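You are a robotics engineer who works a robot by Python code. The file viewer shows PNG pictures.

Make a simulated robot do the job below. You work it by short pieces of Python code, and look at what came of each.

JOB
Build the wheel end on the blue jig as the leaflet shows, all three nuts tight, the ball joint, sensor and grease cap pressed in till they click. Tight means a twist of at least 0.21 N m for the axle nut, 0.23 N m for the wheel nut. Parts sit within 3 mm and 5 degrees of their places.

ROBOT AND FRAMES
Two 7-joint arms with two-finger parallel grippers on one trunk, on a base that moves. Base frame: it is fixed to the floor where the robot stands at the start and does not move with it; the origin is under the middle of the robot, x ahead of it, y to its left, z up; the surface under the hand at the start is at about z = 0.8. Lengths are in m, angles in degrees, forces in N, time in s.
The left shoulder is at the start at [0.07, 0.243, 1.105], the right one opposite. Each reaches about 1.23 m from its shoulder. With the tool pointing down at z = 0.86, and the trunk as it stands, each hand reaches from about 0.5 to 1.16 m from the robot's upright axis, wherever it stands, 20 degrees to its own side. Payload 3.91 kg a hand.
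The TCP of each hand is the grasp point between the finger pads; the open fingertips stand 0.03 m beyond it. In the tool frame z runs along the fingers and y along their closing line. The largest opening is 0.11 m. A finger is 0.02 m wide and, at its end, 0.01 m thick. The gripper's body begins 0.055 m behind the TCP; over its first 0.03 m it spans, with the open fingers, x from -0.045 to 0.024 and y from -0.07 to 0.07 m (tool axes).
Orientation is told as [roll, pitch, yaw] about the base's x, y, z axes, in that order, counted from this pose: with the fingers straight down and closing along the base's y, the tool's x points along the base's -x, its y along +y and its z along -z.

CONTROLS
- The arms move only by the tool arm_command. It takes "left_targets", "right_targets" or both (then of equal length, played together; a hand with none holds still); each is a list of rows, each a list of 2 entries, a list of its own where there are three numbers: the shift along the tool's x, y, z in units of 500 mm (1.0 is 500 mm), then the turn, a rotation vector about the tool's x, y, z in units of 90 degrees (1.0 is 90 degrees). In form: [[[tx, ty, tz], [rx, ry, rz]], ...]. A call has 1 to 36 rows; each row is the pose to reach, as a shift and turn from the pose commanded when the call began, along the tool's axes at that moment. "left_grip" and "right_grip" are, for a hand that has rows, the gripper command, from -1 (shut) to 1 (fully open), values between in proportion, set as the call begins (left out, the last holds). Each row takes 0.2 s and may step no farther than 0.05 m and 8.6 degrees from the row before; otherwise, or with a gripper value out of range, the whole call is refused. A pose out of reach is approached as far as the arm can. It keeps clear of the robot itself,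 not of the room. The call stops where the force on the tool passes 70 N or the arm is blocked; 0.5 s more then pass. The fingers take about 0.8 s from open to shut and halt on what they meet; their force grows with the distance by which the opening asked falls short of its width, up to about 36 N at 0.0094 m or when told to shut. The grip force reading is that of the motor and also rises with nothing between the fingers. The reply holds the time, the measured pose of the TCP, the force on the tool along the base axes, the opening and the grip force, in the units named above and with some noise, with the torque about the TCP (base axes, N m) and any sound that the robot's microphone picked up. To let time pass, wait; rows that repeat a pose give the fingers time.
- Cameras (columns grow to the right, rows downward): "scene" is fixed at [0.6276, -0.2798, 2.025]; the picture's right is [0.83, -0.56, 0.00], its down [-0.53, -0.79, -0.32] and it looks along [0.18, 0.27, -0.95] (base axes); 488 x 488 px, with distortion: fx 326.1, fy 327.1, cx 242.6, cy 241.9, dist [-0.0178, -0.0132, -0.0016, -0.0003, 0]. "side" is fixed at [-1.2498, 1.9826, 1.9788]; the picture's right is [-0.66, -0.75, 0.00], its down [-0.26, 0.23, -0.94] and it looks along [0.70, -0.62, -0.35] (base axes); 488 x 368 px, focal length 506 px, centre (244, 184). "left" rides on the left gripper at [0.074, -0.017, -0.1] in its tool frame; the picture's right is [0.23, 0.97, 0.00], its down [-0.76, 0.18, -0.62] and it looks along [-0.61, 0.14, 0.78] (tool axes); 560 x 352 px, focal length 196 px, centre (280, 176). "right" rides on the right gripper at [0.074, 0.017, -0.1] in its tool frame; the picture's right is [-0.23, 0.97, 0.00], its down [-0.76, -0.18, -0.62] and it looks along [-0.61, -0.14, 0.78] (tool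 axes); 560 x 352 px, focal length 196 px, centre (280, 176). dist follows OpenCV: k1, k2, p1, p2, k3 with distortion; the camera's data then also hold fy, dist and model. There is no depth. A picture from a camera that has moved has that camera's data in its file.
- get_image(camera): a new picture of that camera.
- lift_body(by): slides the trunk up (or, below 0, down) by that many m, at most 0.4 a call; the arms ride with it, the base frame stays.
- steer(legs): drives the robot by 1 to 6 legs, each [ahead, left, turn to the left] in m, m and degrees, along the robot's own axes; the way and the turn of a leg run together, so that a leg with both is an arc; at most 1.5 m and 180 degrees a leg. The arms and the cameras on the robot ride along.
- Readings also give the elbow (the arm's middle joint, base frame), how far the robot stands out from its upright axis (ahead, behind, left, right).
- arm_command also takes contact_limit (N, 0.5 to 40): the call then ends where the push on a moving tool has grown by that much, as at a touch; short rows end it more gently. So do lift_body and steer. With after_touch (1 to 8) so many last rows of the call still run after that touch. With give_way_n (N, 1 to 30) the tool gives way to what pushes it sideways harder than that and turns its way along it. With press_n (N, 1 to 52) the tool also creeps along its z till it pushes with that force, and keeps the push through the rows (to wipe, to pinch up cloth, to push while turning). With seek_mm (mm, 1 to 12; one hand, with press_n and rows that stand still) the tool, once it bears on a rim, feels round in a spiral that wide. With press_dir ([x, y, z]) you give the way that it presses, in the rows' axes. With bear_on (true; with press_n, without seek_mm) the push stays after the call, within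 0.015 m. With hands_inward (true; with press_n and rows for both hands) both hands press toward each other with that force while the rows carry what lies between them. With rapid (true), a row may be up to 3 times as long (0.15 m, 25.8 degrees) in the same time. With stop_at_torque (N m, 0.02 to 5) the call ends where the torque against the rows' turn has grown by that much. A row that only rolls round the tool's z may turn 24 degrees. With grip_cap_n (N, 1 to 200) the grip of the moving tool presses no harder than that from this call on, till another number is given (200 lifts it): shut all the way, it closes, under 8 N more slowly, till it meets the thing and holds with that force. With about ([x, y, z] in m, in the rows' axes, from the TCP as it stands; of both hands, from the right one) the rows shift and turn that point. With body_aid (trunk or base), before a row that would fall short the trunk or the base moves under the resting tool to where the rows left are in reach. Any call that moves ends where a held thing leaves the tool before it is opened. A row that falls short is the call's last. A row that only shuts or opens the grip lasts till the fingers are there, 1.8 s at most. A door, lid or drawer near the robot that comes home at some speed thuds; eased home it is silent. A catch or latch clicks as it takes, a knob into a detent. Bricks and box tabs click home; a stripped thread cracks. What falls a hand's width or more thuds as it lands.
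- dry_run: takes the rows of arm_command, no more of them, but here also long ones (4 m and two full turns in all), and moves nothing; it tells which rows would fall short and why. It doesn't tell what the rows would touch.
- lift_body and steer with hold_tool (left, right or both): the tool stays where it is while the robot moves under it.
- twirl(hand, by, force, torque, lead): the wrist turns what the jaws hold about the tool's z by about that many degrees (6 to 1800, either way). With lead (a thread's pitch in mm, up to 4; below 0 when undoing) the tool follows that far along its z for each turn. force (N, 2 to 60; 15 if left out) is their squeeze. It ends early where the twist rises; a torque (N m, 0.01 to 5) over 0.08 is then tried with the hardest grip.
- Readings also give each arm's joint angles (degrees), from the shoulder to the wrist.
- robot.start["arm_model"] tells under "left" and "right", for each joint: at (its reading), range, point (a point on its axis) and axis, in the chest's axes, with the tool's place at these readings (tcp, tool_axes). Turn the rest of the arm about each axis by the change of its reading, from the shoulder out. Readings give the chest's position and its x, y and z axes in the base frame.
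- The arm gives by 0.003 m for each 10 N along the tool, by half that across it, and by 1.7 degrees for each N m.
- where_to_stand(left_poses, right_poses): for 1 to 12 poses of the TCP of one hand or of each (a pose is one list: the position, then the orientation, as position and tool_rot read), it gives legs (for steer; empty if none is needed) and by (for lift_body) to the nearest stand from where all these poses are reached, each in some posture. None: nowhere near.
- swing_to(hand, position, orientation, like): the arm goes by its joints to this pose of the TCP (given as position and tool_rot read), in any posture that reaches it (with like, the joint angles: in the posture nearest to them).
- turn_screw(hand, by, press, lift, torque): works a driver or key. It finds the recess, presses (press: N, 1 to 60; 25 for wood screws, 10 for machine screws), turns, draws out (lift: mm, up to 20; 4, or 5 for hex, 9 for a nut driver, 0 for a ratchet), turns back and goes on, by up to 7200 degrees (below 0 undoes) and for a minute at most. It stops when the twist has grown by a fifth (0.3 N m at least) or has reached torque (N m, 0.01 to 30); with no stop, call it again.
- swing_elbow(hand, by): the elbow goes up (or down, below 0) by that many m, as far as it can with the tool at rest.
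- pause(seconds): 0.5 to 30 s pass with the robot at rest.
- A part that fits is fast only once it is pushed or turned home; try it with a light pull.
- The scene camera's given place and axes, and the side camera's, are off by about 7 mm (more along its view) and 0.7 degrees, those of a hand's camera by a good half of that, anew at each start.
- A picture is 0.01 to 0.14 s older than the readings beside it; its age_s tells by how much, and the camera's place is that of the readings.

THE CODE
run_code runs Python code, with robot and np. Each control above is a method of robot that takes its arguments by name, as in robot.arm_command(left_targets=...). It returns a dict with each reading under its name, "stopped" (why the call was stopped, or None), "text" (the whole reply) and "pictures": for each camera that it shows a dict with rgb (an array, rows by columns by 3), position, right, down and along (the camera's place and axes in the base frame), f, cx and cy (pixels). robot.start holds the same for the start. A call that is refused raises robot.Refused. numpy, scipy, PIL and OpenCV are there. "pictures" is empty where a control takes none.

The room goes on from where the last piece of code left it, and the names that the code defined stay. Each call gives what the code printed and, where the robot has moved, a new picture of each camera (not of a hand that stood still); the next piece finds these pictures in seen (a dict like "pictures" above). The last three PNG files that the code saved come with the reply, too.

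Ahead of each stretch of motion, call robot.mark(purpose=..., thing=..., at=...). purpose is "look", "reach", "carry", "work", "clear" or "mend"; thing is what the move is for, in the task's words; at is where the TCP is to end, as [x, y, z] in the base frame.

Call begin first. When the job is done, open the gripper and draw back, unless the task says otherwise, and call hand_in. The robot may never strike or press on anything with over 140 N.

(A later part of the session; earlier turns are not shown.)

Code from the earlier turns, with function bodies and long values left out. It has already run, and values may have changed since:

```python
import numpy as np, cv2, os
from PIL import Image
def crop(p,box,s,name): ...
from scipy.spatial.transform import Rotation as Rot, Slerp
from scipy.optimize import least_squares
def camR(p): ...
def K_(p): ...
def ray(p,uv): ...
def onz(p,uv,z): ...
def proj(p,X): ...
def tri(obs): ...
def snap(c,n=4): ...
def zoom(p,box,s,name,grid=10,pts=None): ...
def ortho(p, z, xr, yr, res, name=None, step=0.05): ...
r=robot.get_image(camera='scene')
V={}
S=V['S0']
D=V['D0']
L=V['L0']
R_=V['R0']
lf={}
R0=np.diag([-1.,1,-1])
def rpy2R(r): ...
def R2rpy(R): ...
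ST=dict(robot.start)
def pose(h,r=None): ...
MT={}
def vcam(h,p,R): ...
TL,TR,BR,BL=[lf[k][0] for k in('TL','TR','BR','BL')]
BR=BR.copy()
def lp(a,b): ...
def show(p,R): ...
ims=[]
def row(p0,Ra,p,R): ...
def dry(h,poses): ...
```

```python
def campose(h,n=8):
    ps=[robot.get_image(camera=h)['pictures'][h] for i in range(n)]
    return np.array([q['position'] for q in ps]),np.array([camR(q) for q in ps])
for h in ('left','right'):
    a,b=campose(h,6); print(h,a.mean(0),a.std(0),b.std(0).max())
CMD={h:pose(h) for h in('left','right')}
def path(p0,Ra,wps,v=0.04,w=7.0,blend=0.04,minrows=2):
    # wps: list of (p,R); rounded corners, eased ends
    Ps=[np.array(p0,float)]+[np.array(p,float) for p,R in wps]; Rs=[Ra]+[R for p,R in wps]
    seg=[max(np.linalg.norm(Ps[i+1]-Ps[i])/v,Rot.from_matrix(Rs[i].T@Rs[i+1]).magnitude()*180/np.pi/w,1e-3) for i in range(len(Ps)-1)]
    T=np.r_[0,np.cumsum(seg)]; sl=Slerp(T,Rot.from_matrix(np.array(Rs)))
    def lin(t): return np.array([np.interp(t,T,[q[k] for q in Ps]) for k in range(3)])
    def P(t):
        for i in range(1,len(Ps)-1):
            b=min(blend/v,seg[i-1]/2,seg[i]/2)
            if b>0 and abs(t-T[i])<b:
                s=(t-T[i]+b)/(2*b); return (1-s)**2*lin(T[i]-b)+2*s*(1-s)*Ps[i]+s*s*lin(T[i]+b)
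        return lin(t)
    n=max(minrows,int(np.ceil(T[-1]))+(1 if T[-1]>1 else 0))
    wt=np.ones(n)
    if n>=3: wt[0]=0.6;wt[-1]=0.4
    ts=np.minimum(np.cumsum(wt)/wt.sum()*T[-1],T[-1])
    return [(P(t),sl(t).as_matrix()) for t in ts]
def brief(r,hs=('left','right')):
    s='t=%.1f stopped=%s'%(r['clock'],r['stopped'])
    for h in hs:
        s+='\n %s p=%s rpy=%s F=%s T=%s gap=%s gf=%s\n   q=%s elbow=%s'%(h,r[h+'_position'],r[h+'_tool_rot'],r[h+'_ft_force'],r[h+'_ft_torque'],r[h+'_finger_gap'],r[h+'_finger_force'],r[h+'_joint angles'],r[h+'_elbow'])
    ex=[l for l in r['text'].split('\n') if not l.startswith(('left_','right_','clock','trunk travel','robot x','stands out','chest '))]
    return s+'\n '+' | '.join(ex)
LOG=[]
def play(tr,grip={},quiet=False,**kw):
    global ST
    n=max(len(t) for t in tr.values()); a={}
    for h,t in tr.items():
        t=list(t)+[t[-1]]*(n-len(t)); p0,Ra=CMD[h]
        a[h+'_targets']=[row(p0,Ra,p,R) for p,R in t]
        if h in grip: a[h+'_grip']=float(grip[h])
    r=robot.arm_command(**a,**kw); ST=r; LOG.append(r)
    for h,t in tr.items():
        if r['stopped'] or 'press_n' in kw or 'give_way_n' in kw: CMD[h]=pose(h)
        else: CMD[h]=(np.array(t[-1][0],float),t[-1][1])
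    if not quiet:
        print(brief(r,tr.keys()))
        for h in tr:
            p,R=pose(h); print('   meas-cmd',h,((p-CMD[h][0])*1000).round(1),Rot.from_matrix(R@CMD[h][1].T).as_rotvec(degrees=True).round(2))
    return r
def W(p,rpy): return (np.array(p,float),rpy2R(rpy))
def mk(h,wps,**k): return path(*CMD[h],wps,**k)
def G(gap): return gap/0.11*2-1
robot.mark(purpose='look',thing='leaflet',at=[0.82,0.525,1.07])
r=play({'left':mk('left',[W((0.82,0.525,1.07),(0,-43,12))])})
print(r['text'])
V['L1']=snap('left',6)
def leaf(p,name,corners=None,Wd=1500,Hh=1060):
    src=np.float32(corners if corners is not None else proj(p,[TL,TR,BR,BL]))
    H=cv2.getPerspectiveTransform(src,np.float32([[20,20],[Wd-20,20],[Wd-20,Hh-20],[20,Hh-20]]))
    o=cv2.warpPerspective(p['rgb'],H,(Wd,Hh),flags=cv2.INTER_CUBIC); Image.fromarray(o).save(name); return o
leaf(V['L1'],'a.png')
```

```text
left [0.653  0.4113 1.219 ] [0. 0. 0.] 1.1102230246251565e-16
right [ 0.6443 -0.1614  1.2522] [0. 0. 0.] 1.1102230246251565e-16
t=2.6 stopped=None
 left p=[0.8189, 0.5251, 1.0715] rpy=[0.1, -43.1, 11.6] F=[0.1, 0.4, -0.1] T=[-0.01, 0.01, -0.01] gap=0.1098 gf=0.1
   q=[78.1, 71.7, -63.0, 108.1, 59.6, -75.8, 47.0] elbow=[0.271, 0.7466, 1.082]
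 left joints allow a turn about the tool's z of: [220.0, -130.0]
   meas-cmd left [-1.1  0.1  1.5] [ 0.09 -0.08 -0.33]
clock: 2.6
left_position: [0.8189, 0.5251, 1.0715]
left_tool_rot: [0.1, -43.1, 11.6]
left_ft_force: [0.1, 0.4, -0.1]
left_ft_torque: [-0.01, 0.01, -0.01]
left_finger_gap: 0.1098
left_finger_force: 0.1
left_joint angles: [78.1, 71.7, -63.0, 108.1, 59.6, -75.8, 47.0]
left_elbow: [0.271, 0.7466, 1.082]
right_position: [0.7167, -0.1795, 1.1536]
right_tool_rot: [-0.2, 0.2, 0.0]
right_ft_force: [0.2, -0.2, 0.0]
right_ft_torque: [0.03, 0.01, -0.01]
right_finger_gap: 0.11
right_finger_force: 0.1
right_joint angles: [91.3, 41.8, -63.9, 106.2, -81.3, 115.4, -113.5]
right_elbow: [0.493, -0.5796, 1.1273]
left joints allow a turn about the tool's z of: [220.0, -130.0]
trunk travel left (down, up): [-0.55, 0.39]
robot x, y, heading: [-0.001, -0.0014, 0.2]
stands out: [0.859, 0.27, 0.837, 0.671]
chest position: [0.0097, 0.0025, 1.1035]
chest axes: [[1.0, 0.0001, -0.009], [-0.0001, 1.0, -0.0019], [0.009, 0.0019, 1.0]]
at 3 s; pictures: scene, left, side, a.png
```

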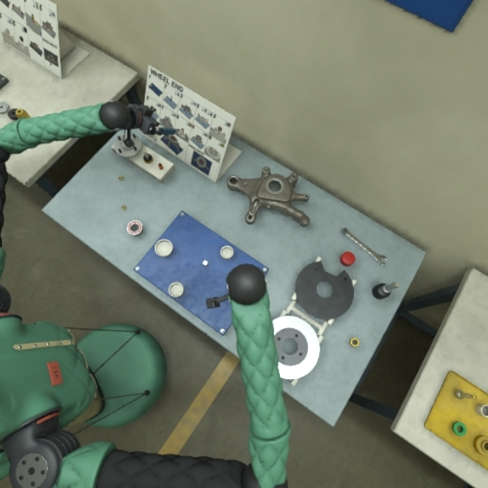

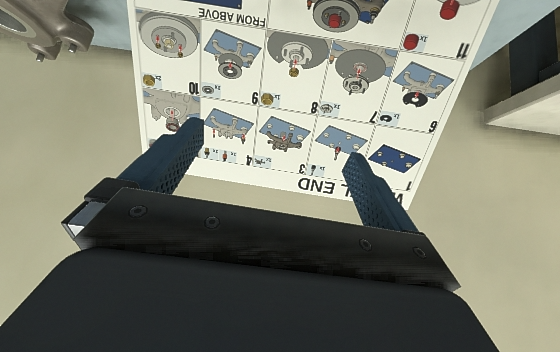

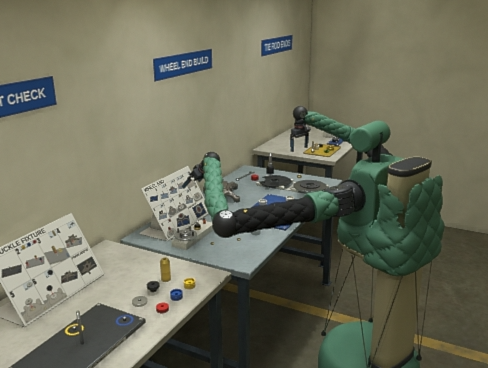

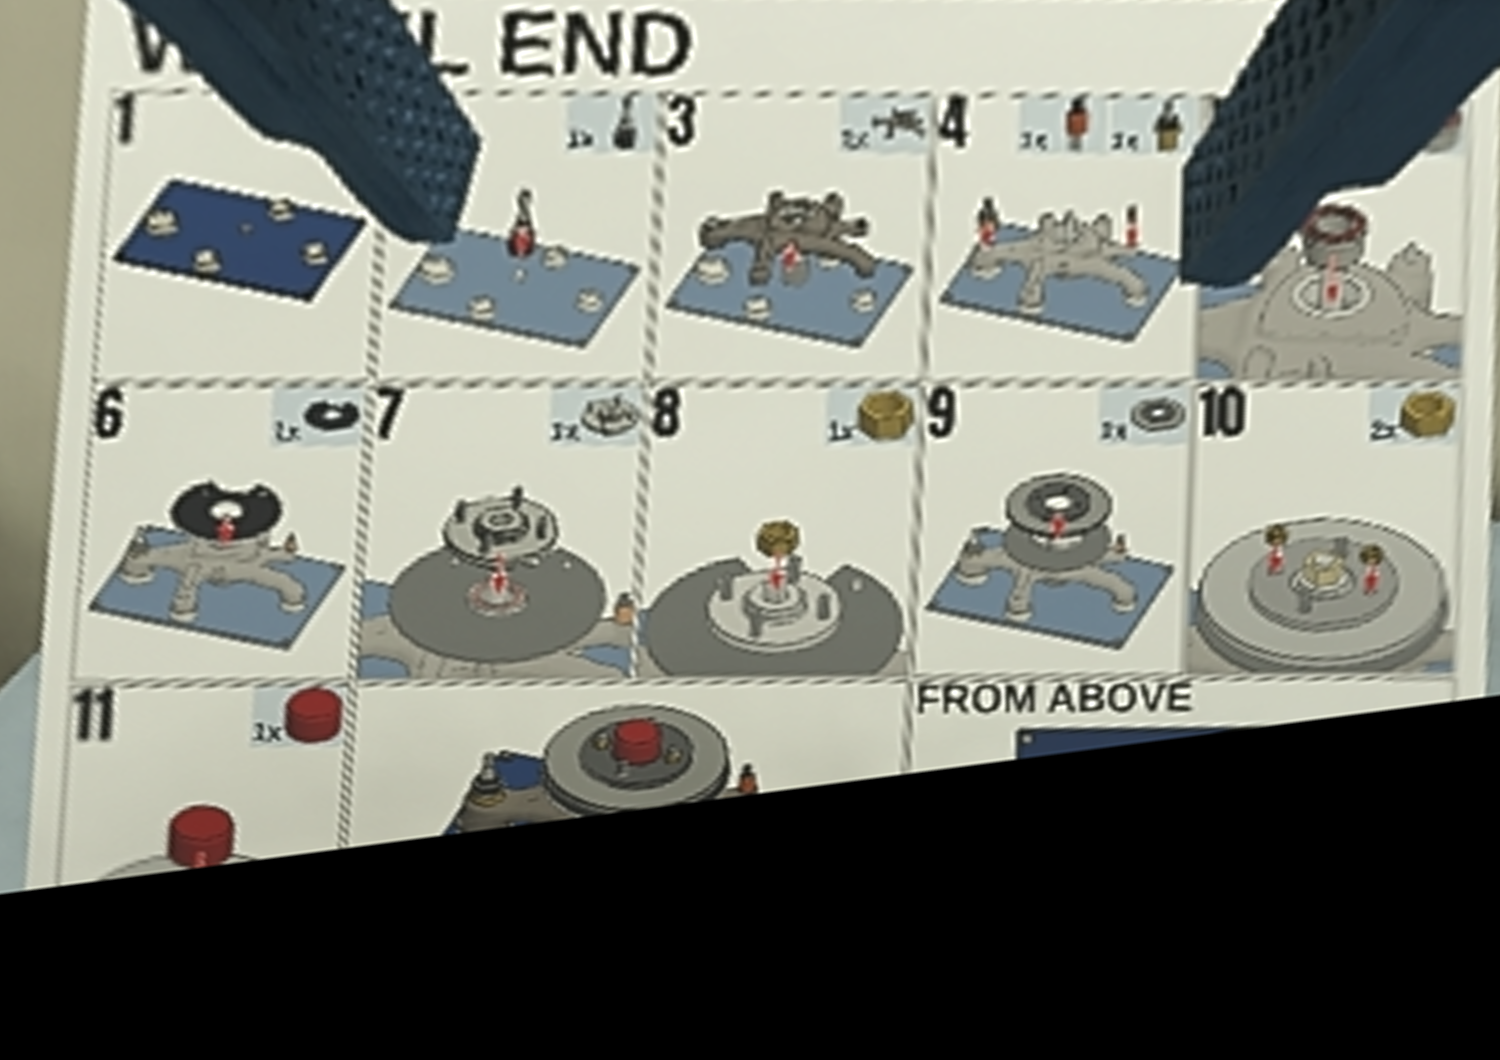

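```python
V['L1']=snap('left',12)
def rot180(box,s,p):
    o=zoom(p,box,s,None,0); return o[::-1,::-1]
Image.fromarray(rot180((130,0,310,175),8,V['L1'])).save('a.png')
Image.fromarray(rot180((290,0,480,190),7,V['L1'])).save('b.png')
V['S1']=snap('scene',8)
a=rot180((220,140,310,215),9,V['L0']); b=zoom(V['L1'],(0,0,110,75),9,None,0)[::-1,::-1]
Image.fromarray(np.hstack([a,b])).save('c.png')
```

```text
at 3 s; pictures: a.png, b.png, c.png
```

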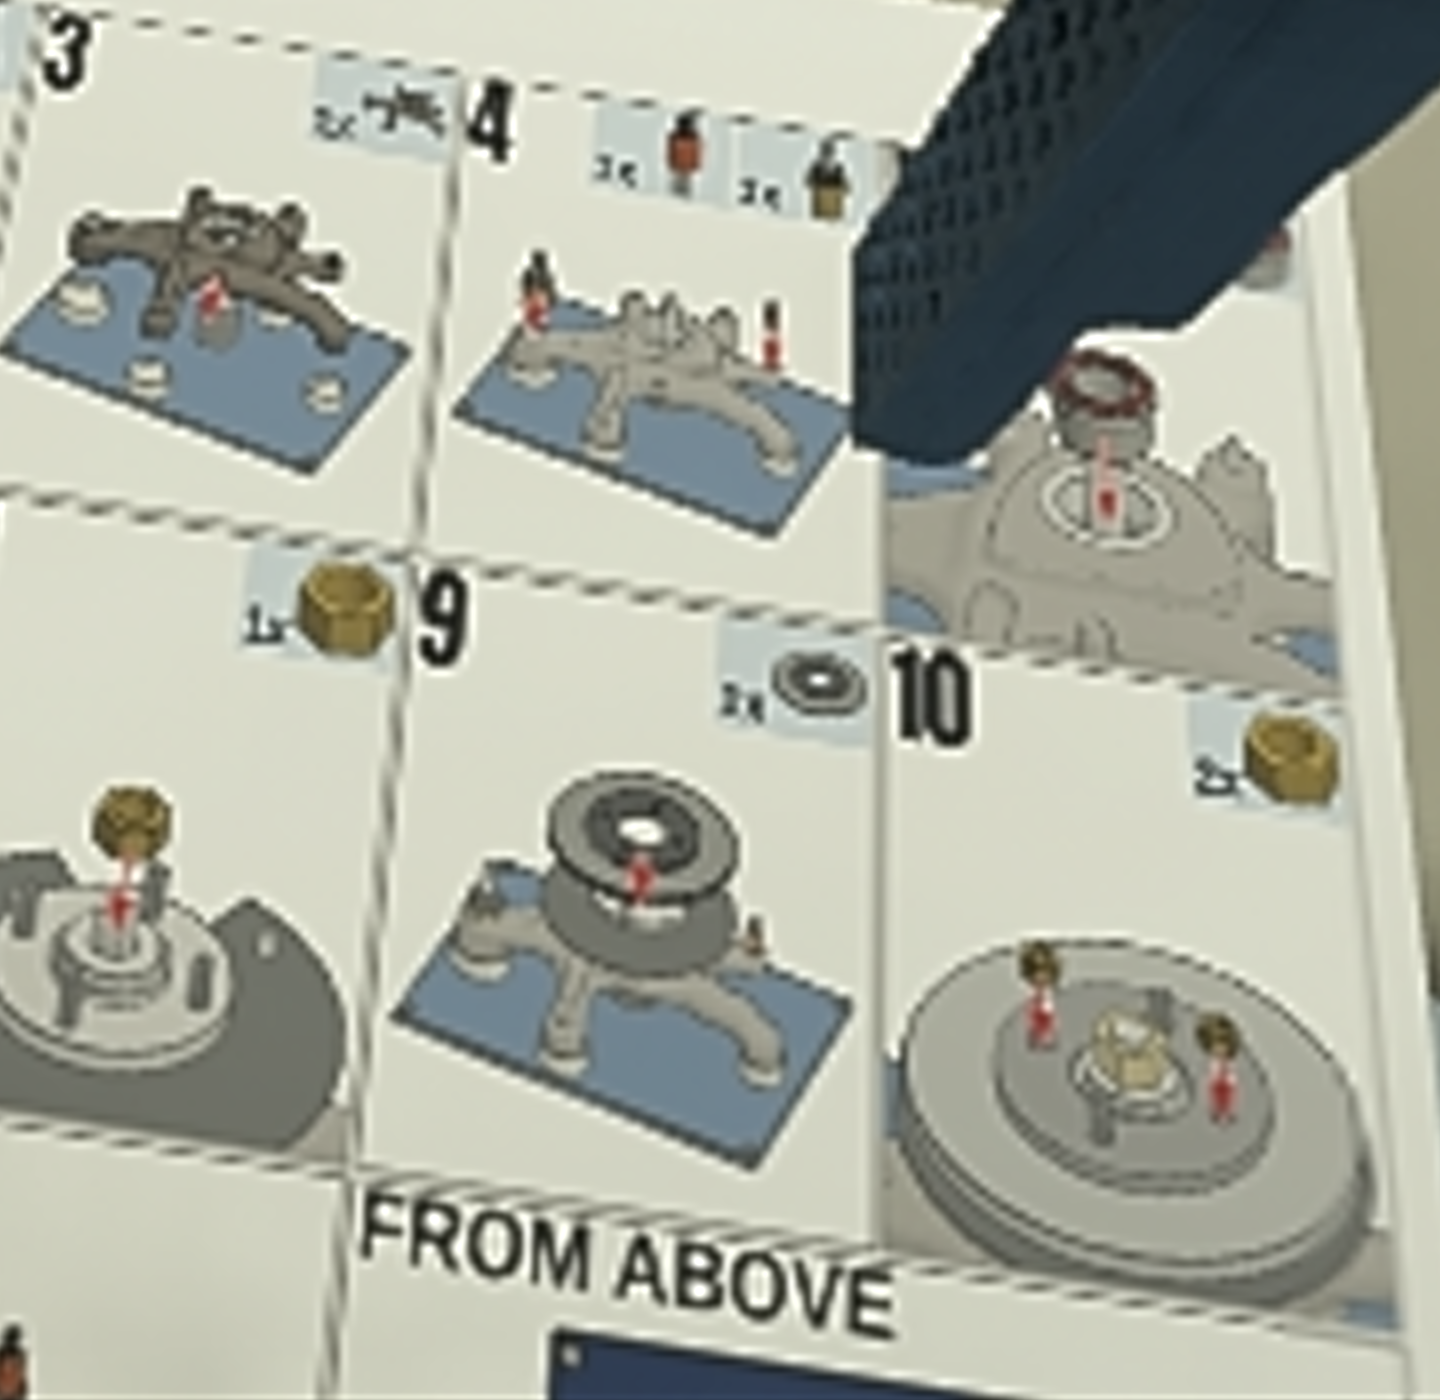

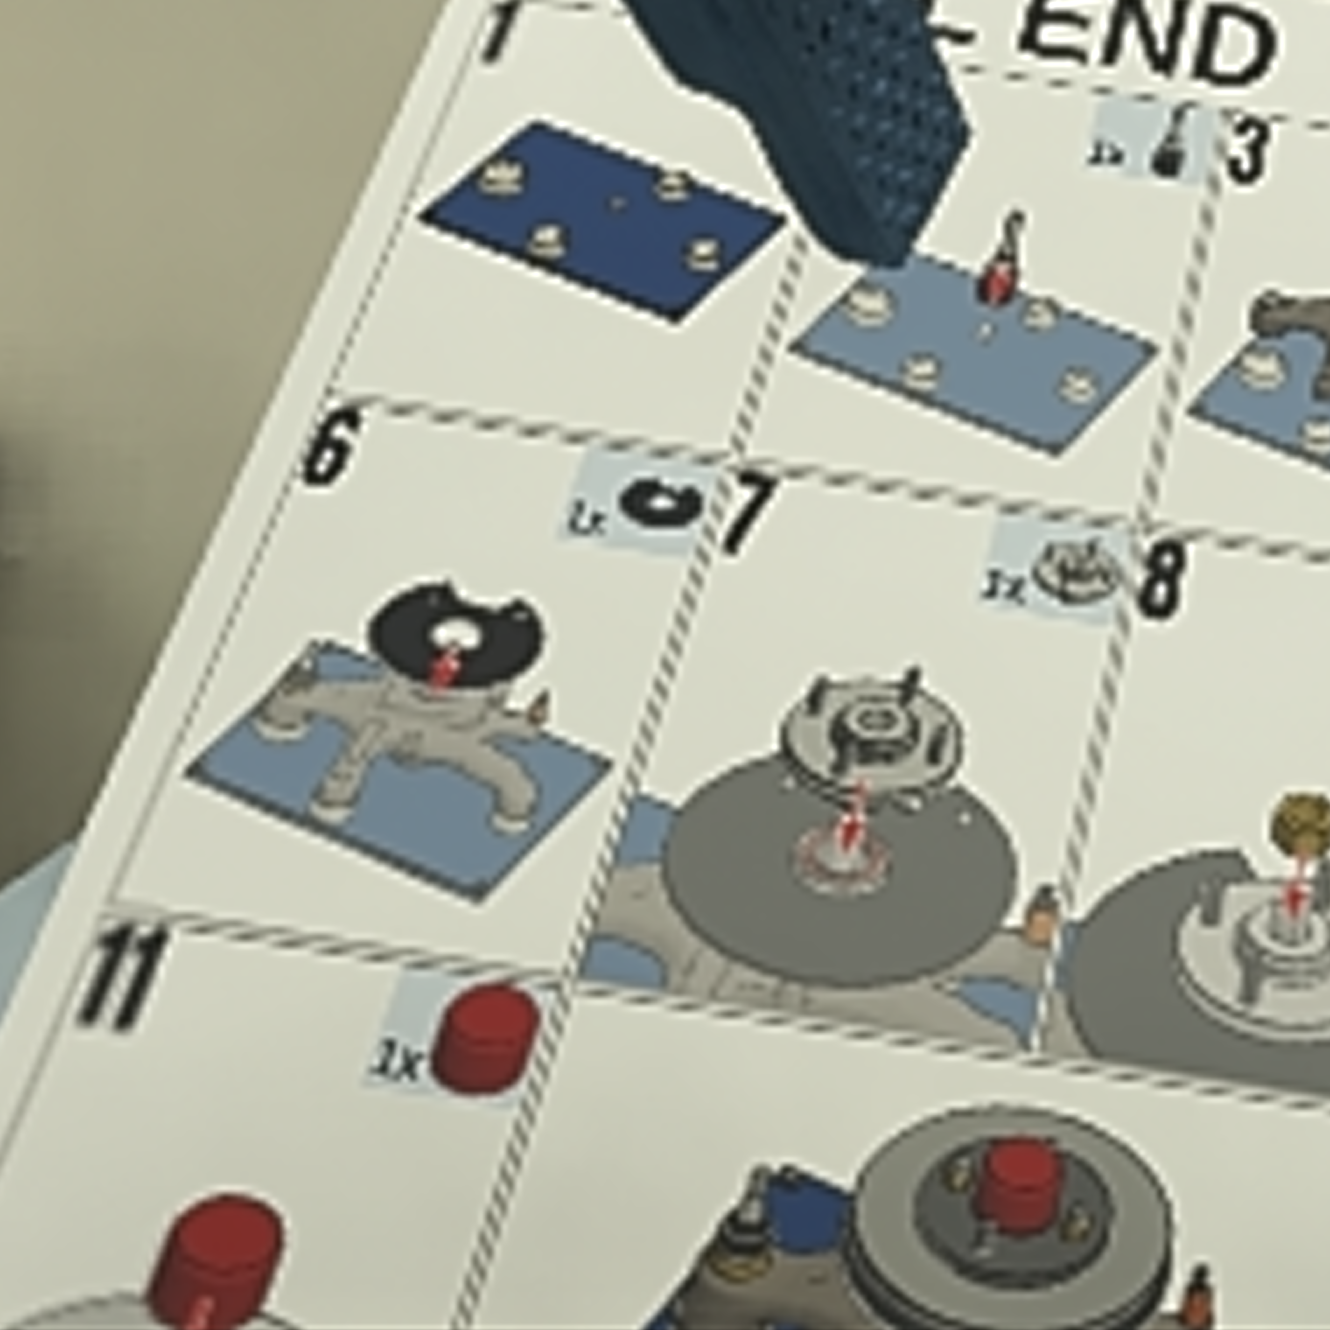

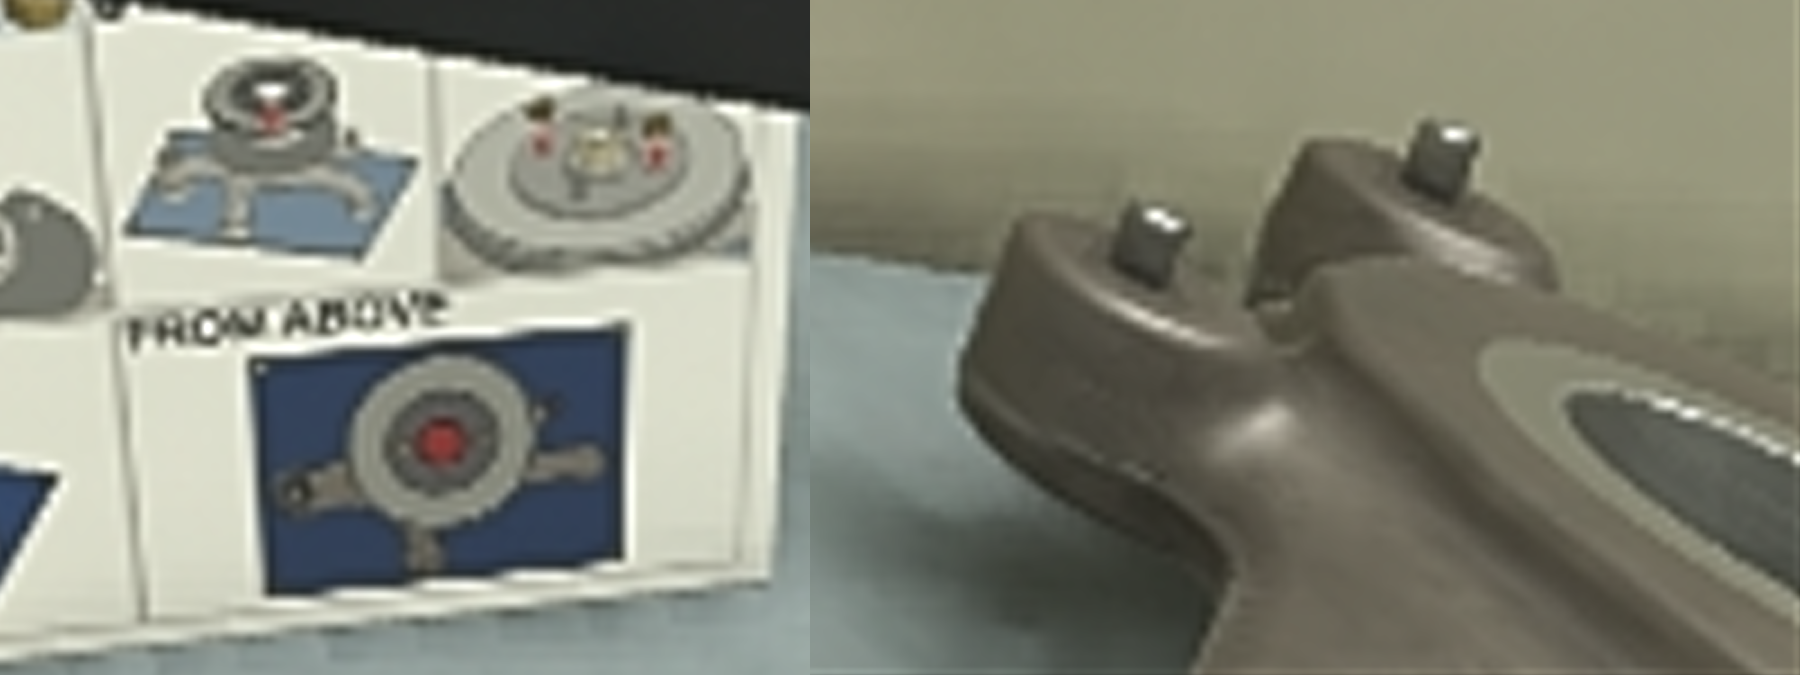

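```python
p,R=pose('left'); c=V['L1']; print(R.T@(c['position']-p)); print(R.T@camR(c))
print(seen['left']['position'],c['position'])
RP=[[1.15,-0.385,0.92,0,0,0],[1.15,-0.385,1.0,0,0,0],[1.15,-0.22,0.84,0,0,0],[0.69,0.07,1.1,0,0,0],[0.69,0.07,0.92,0,0,0],[0.78,-0.355,0.86,0,0,0]]
LP=[[1.06,0.17,0.86,0,0,0],[0.69,0.07,1.1,0,0,0],[0.53,0.34,0.84,0,0,0],[0.53,0.46,0.83,0,0,0],[0.585,0.25,0.92,0,0,0]]
print(robot.where_to_stand(right_poses=RP,left_poses=LP)['text'])
AM=robot.start['arm_model']
def fk(h,q,chest=np.array([0.0111,0.0014,1.1035]),CA=np.array(robot.start['chest axes']).T):
    m=AM[h]; Rr=np.eye(3); t=np.zeros(3); pts=[]
    for i in range(7):
        a=np.array(m['axis'][i]);a=a/np.linalg.norm(a);pt=np.array(m['point'][i])
        pts.append(Rr@pt+t)
        Ri=Rot.from_rotvec(a*np.radians(q[i]-m['at'][i])).as_matrix()
        t=t+Rr@(pt-Ri@pt); Rr=Rr@Ri
    return chest+CA@(Rr@np.array(m['tcp'])+t), CA@Rr@np.array(m['tool_axes']).T, chest+np.array(pts)@CA.T
print(fk('left',ST['left_joint angles'])[0],ST['left_position'])
def ik(h,p,R,q0,chest,CA=np.eye(3),mg=2):
    rg=np.array(AM[h]['range']);lo=rg[:,0]+mg;hi=rg[:,1]-mg;q0=np.clip(q0,lo+.01,hi-.01)
    def f(q):
        a,b,_=fk(h,q,chest,CA)
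        return np.r_[(a-p)*1000,Rot.from_matrix(b@R.T).as_rotvec(degrees=True)*3,(q-q0)*0.01]
    s=least_squares(f,q0,bounds=(lo,hi),max_nfev=60)
    return s.x.round(0),np.linalg.norm(s.fun[:3]).round(1),(np.linalg.norm(s.fun[3:6])/3).round(1)
for dx,dy,dz in [(0.08,-0.03,0),(0.1,-0.04,0.05),(0.08,-0.03,-0.08)]:
    ch=np.array([0.011+dx,dy,1.1035+dz]);print('stand',dx,dy,dz)
    for q in RP: print(' R',q,ik('right',np.array(q[:3]),rpy2R(q[3:]),np.array(robot.start['right_joint angles']),ch))
    for q in LP: print(' L',q,ik('left',np.array(q[:3]),rpy2R(q[3:]),np.array(robot.start['left_joint angles']),ch))
```

```text
[ 0.0734 -0.0191 -0.0992]
[[ 0.2292 -0.7606 -0.6074]
 [ 0.9734  0.1774  0.1453]
 [-0.0028 -0.6245  0.781 ]]
[0.7039 0.4818 1.0937] [0.7039 0.4818 1.0937]
legs: [[0.225, -0.225, 0.0], [0.0, 0.0, 15.0]]
by: 0.0
[0.8101 0.5228 1.0804] [0.8189, 0.5251, 1.0715]
stand 0.08 -0.03 0
 R [1.15, -0.385, 0.92, 0, 0, 0] (array([  86.,   25.,  -79.,   39., -100.,   94., -166.]), np.float64(0.0), np.float64(0.0))
 R [1.15, -0.385, 1.0, 0, 0, 0] (array([  91.,   24.,  -79.,   37.,  -99.,   98., -167.]), np.float64(0.0), np.float64(0.0))
 R [1.15, -0.22, 0.84, 0, 0, 0] (array([  82.,   16.,  -80.,   40., -101.,   89., -157.]), np.float64(0.0), np.float64(0.0))
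 R [0.69, 0.07, 1.1, 0, 0, 0] (array([ 91.,  18., -71., 109., -82., 108., -87.]), np.float64(0.0), np.float64(0.0))
 R [0.69, 0.07, 0.92, 0, 0, 0] (array([ 78.,  19., -77., 113., -97., 102., -89.]), np.float64(0.0), np.float64(0.0))
 R [0.78, -0.355, 0.86, 0, 0, 0] (array([  72.,   60.,  -74.,  113.,  -98.,   94., -128.]), np.float64(0.0), np.float64(0.0))
 L [1.06, 0.17, 0.86, 0, 0, 0] (array([ 77.,  28., -73.,  66.,  76., -95.,  36.]), np.float64(0.0), np.float64(0.0))
 L [0.69, 0.07, 1.1, 0, 0, 0] (array([  88.,   39.,  -66.,  120.,  101., -111.,   82.]), np.float64(0.0), np.float64(0.0))
 L [0.53, 0.34, 0.84, 0, 0, 0] (array([ 68.,  84., -79., 142.,  81., -85.,  58.]), np.float64(1.3), np.float64(0.5))
 L [0.53, 0.46, 0.83, 0, 0, 0] (array([ 68.,  96., -82., 136.,  82., -79.,  41.]), np.float64(0.0), np.float64(0.0))
 L [0.585, 0.25, 0.92, 0, 0, 0] (array([ 70.,  68., -67., 139.,  88., -98.,  69.]), np.float64(0.0), np.float64(0.0))
stand 0.1 -0.04 0.05
 R [1.15, -0.385, 0.92, 0, 0, 0] (array([  83.,   28.,  -79.,   46., -100.,   92., -162.]), np.float64(0.0), np.float64(0.0))
 R [1.15, -0.385, 1.0, 0, 0, 0] (array([  87.,   28.,  -78.,   46.,  -99.,   96., -162.]), np.float64(0.0), np.float64(0.0))
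 R [1.15, -0.22, 0.84, 0, 0, 0] (array([  79.,   18.,  -81.,   45., -101.,   87., -153.]), np.float64(0.0), np.float64(0.0))
 R [0.69, 0.07, 1.1, 0, 0, 0] (array([ 87.,  17., -73., 112., -85., 106., -85.]), np.float64(0.0), np.float64(0.0))
 R [0.69, 0.07, 0.92, 0, 0, 0] (array([  74.,   19.,  -79.,  114., -101.,  101.,  -87.]), np.float64(0.0), np.float64(0.0))
 R [0.78, -0.355, 0.86, 0, 0, 0] (array([  69.,   60.,  -76.,  115., -101.,   90., -126.]), np.float64(0.0), np.float64(0.0))
 L [1.06, 0.17, 0.86, 0, 0, 0] (array([ 74.,  30., -74.,  70.,  75., -93.,  37.]), np.float64(0.0), np.float64(0.0))
 L [0.69, 0.07, 1.1, 0, 0, 0] (array([  84.,   42.,  -66.,  124.,   98., -109.,   83.]), np.float64(0.0), np.float64(0.0))
 L [0.53, 0.34, 0.84, 0, 0, 0] (array([ 71.,  86., -91., 142.,  75., -80.,  58.]), np.float64(2.5), np.float64(0.9))
 L [0.53, 0.46, 0.83, 0, 0, 0] (array([ 65.,  97., -86., 136.,  77., -73.,  41.]), np.float64(0.0), np.float64(0.0))
 L [0.585, 0.25, 0.92, 0, 0, 0] (array([ 65.,  71., -70., 141.,  83., -94.,  68.]), np.float64(0.0), np.float64(0.0))
stand 0.08 -0.03 -0.08
 R [1.15, -0.385, 0.92, 0, 0, 0] (array([  91.,   24.,  -79.,   37.,  -99.,   98., -167.]), np.float64(0.0), np.float64(0.0))
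 R [1.15, -0.385, 1.0, 0, 0, 0] (array([  96.,   22.,  -79.,   33.,  -99.,  102., -169.]), np.float64(0.0), np.float64(0.0))
 R [1.15, -0.22, 0.84, 0, 0, 0] (array([  86.,   16.,  -79.,   41., -100.,   94., -156.]), np.float64(0.0), np.float64(0.0))
 R [0.69, 0.07, 1.1, 0, 0, 0] (array([ 97.,  17., -68., 105., -76., 111., -88.]), np.float64(0.0), np.float64(0.0))
 R [0.69, 0.07, 0.92, 0, 0, 0] (array([ 84.,  19., -74., 112., -90., 105., -88.]), np.float64(0.0), np.float64(0.0))
 R [0.78, -0.355, 0.86, 0, 0, 0] (array([  76.,   59.,  -71.,  113.,  -93.,  100., -128.]), np.float64(0.0), np.float64(0.0))
 L [1.06, 0.17, 0.86, 0, 0, 0] (array([  82.,   28.,  -72.,   66.,   78., -100.,   36.]), np.float64(0.0), np.float64(0.0))
 L [0.69, 0.07, 1.1, 0, 0, 0] (array([  95.,   38.,  -65.,  116.,  107., -113.,   82.]), np.float64(0.0), np.float64(0.0))
 L [0.53, 0.34, 0.84, 0, 0, 0] (array([ 86.,  84., -85., 142.,  92., -91.,  58.]), np.float64(4.4), np.float64(1.6))
 L [0.53, 0.46, 0.83, 0, 0, 0] (array([ 74.,  97., -76., 137.,  90., -87.,  40.]), np.float64(0.0), np.float64(0.0))
 L [0.585, 0.25, 0.92, 0, 0, 0] (array([  77.,   67.,  -63.,  138.,   98., -104.,   71.]), np.float64(0.0), np.float64(0.0))
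at 3 s; pictures: scene, side
```

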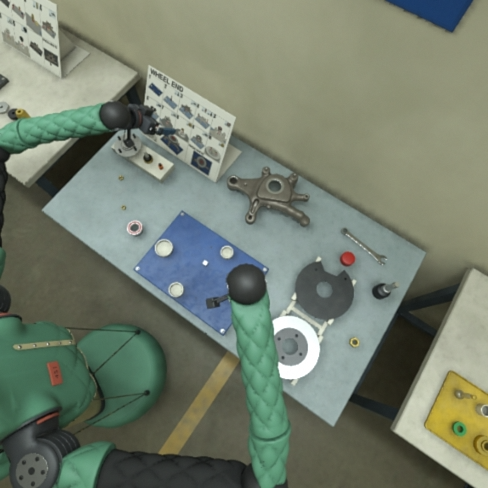

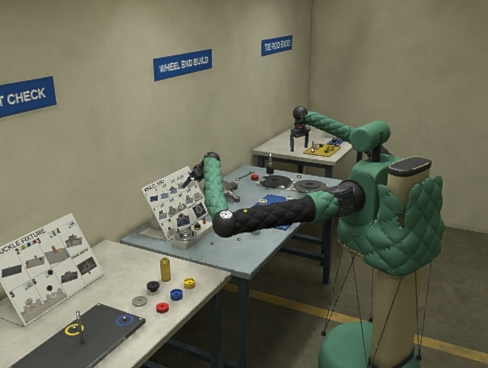

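```python
print(LOG[0]['pictures'].keys())
for h in LOG[0]['pictures']:
    if h in('left','right'):
        c=LOG[0]['pictures'][h];p,R=pose(h,LOG[0]);print(c['position'],R.T@(c['position']-p));print(R.T@camR(c))
p,R=CMD['left'];c=V['L1'];print('by cmd',R.T@(c['position']-p));print(R.T@camR(c))
c=snap('right',4);V['R1']=c;p,R=pose('right');print('right',c['position'],R.T@(c['position']-p));print(R.T@camR(c))
print(repr(c['position'].tolist()),c['right'].tolist())
zoom(V['S1'],(130,205,275,340),9,'a.png')
zoom(V['R1'],(280,0,440,140),8,'b.png')
zoom(V['S1'],(330,220,420,360),9,'c.png')
```

```text
dict_keys([])
by cmd [ 0.0735 -0.0181 -0.1009]
[[ 0.2242 -0.7604 -0.6094]
 [ 0.9745  0.1754  0.1398]
 [ 0.0005 -0.6253  0.7804]]
right [ 0.6442 -0.1612  1.2519] [ 0.0728  0.018  -0.0981]
[[-0.228  -0.7603 -0.6082]
 [ 0.9737 -0.1784 -0.1421]
 [-0.0004 -0.6246  0.781 ]]
[0.6442, -0.1612, 1.2519] [0.228, 0.9737, -0.0038]
at 3 s; pictures: a.png, b.png, c.png
```

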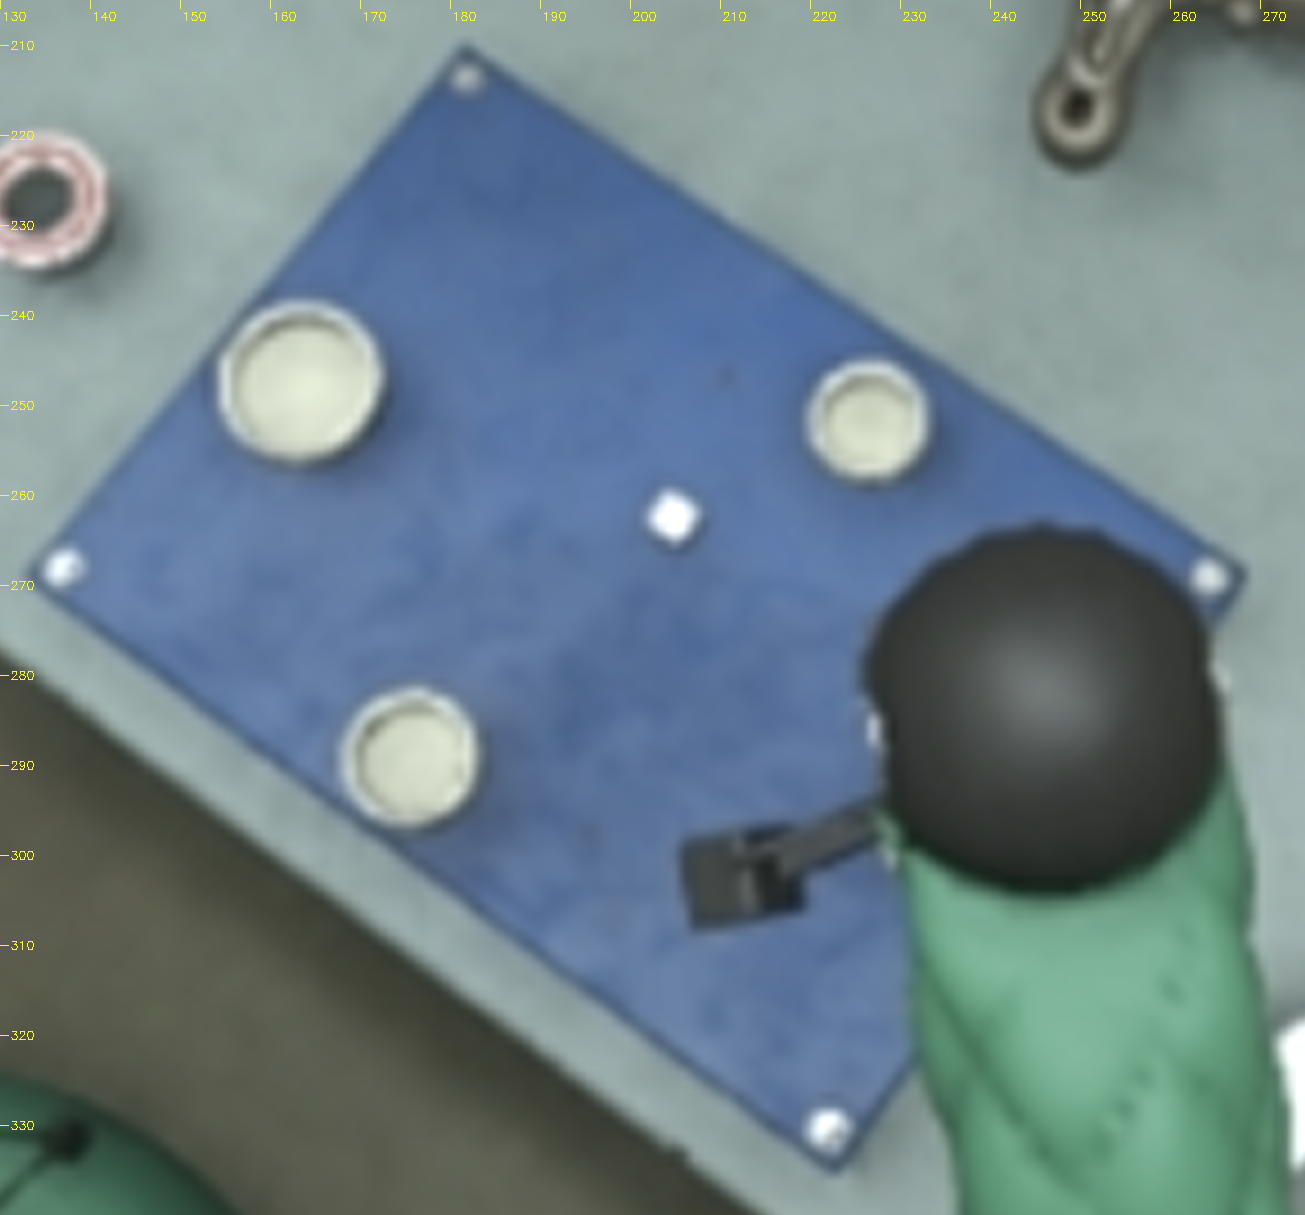

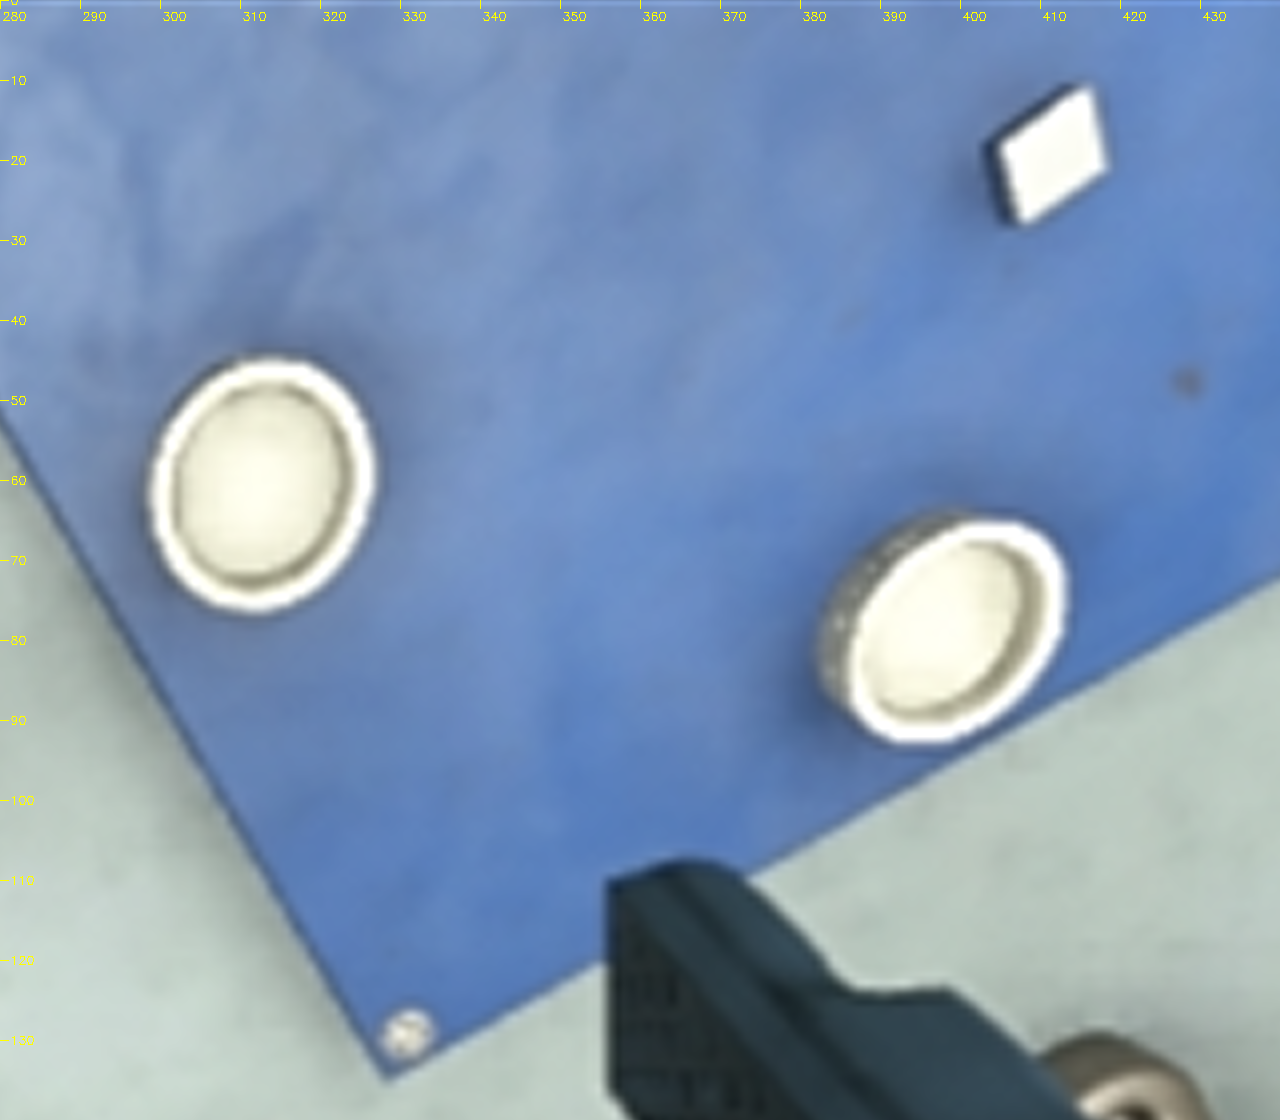

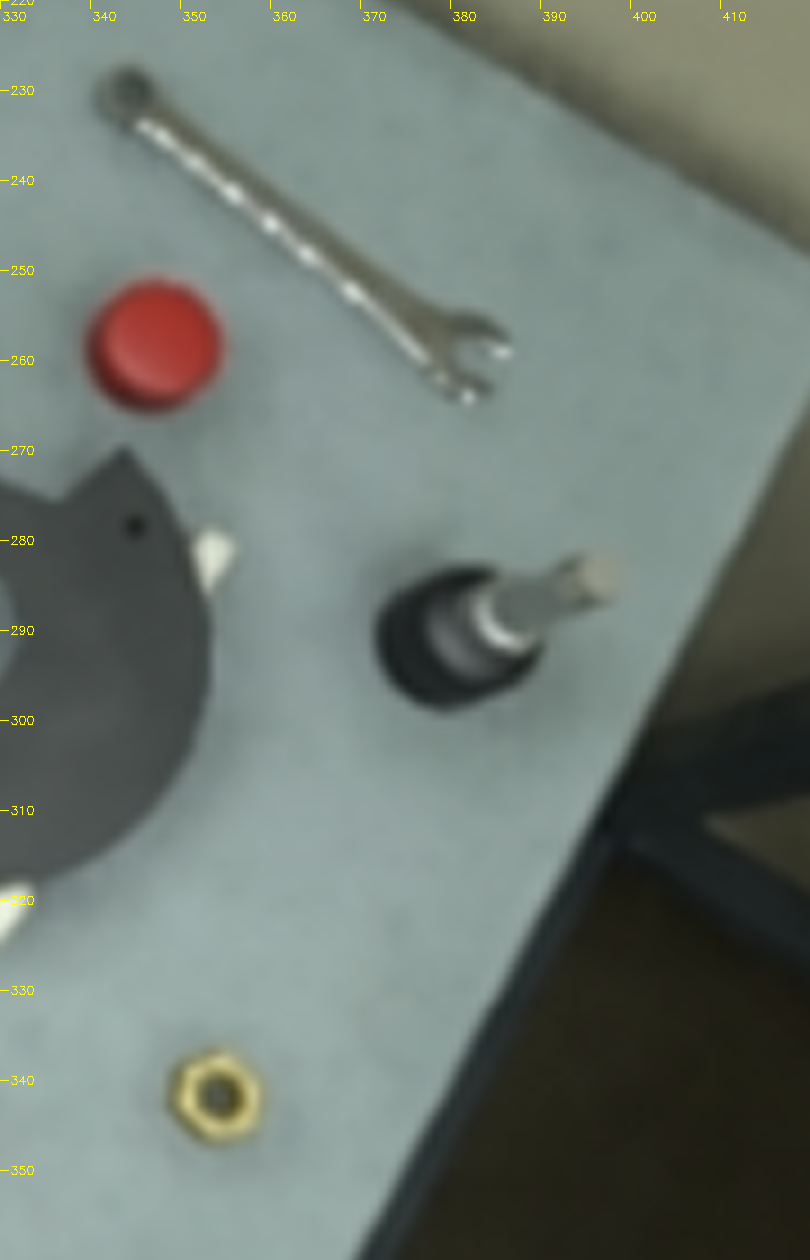

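```python
VR={}  # readings that belong to each hand view
VR['L0']=pose('left',robot.start);VR['R0']=pose('right',robot.start);VR['L1']=pose('left');VR['R1']=pose('right')
robot.mark(purpose='reach',thing='axle',at=[0.82,-0.06,1.153])
ST=robot.steer(legs=[[0.062,-0.121,18]]);print(ST['text'])
CMD={h:pose(h) for h in('left','right')}
def view(name,h,n=4):
    V[name]=snap(h,n)
    if h in('left','right'):
        VR[name]=pose(h);p,R=VR[name];c=V[name]
        print(name,'mount',(R.T@(c['position']-p)*1000).round(1),Rot.from_matrix((R.T@camR(c))@MT['right' if h=='right' else 'left'][1].T).as_rotvec(degrees=True).round(2))
    return V[name]
view('L2','left');view('R2','right');view('S2','scene',8)
```

```text
clock: 4.7
left_position: [0.6939, 0.6458, 1.0707]
left_tool_rot: [0.2, -43.1, 30.0]
left_ft_force: [-0.1, 0.3, 0.0]
left_ft_torque: [-0.02, 0.01, 0.01]
left_finger_gap: 0.1098
left_finger_force: 0.0
left_joint angles: [78.1, 71.7, -63.0, 108.1, 59.6, -75.8, 47.0]
left_elbow: [0.1059, 0.6804, 1.0815]
right_position: [0.818, -0.0555, 1.1536]
right_tool_rot: [-0.2, 0.0, 18.3]
right_ft_force: [0.7, 0.1, 0.8]
right_ft_torque: [0.0, -0.03, 0.0]
right_finger_gap: 0.11
right_finger_force: 0.1
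right_joint angles: [91.3, 41.8, -63.9, 106.2, -81.3, 115.4, -113.5]
right_elbow: [0.7356, -0.5038, 1.1312]
trunk travel left (down, up): [-0.549, 0.391]
robot x, y, heading: [0.0787, -0.1092, 18.5]
stands out: [0.859, 0.27, 0.837, 0.671]
chest position: [0.0894, -0.1046, 1.1031]
chest axes: [[0.9491, 0.3149, -0.0091], [-0.3149, 0.9491, -0.0017], [0.0081, 0.0044, 1.0]]
L2 mount [  73.6  -17.8 -101.3] [-0.01  0.02 -0.04]
R2 mount [ 72.6  17.9 -99.5] [-0.16  0.27 -0.1 ]
at 5 s; pictures: scene, right, left, side
```

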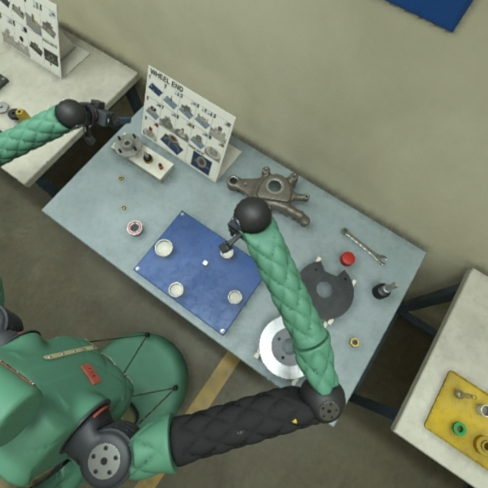

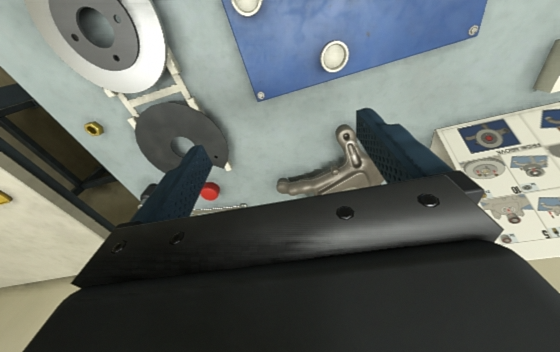

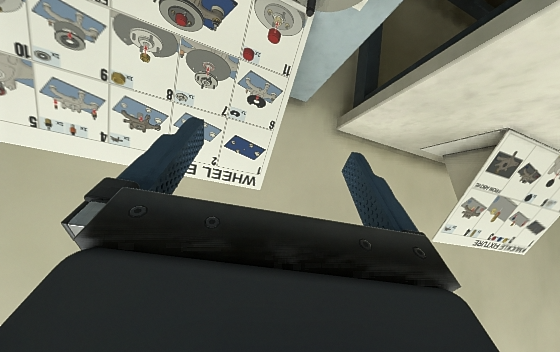

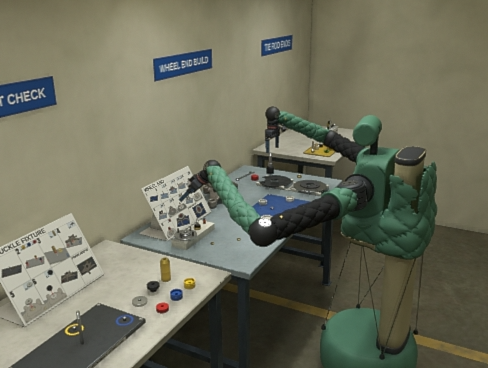

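```python
def rel(a,b): return (a[1].T@(b[0]-a[0])*1000).round(1),Rot.from_matrix(a[1].T@b[1]).as_rotvec(degrees=True).round(2)
cp=lambda n:(V[n]['position'],camR(V[n]))
print(rel(cp('R1'),cp('L1')),rel(cp('R2'),cp('L2')))
print(rel(VR['R1'],VR['L1']),rel(VR['R2'],VR['L2']))
for yaw in (0,-20,-45):
    print(yaw,dry('right',[W((1.10,-0.36,1.05),(0,0,yaw)),W((1.15,-0.385,1.0),(0,0,yaw)),W((1.15,-0.385,0.9),(0,0,yaw)),W((1.15,-0.385,1.0),(0,0,yaw)),W((0.69,0.07,1.0),(0,0,yaw)),W((0.69,0.07,0.92),(0,0,yaw))]))
zoom(V['R2'],(30,0,500,220),3,'a.png',20)
ortho(V['S2'],0.82,(0.4,0.95),(-0.25,0.8),0.00075,'b.png')
zoom(V['L2'],(0,40,280,190),5,'c.png',20)
```

```text
(array([ 640.3, -166.3,   66.8]), array([-43.8 ,  26.37, -25.29])) (array([ 640.6, -167.6,   68.1]), array([-43.69,  26.18, -25.37]))
(array([-102.5,  704.9,   79.3]), array([ -4.63, -43.16, -11.02])) (array([-102.4,  705.1,   80.4]), array([ -4.78, -42.95, -11.14]))
0 every row is in reach
-20 every row is in reach
-45 every row is in reach
at 5 s; pictures: scene, side, a.png, b.png, c.png
```

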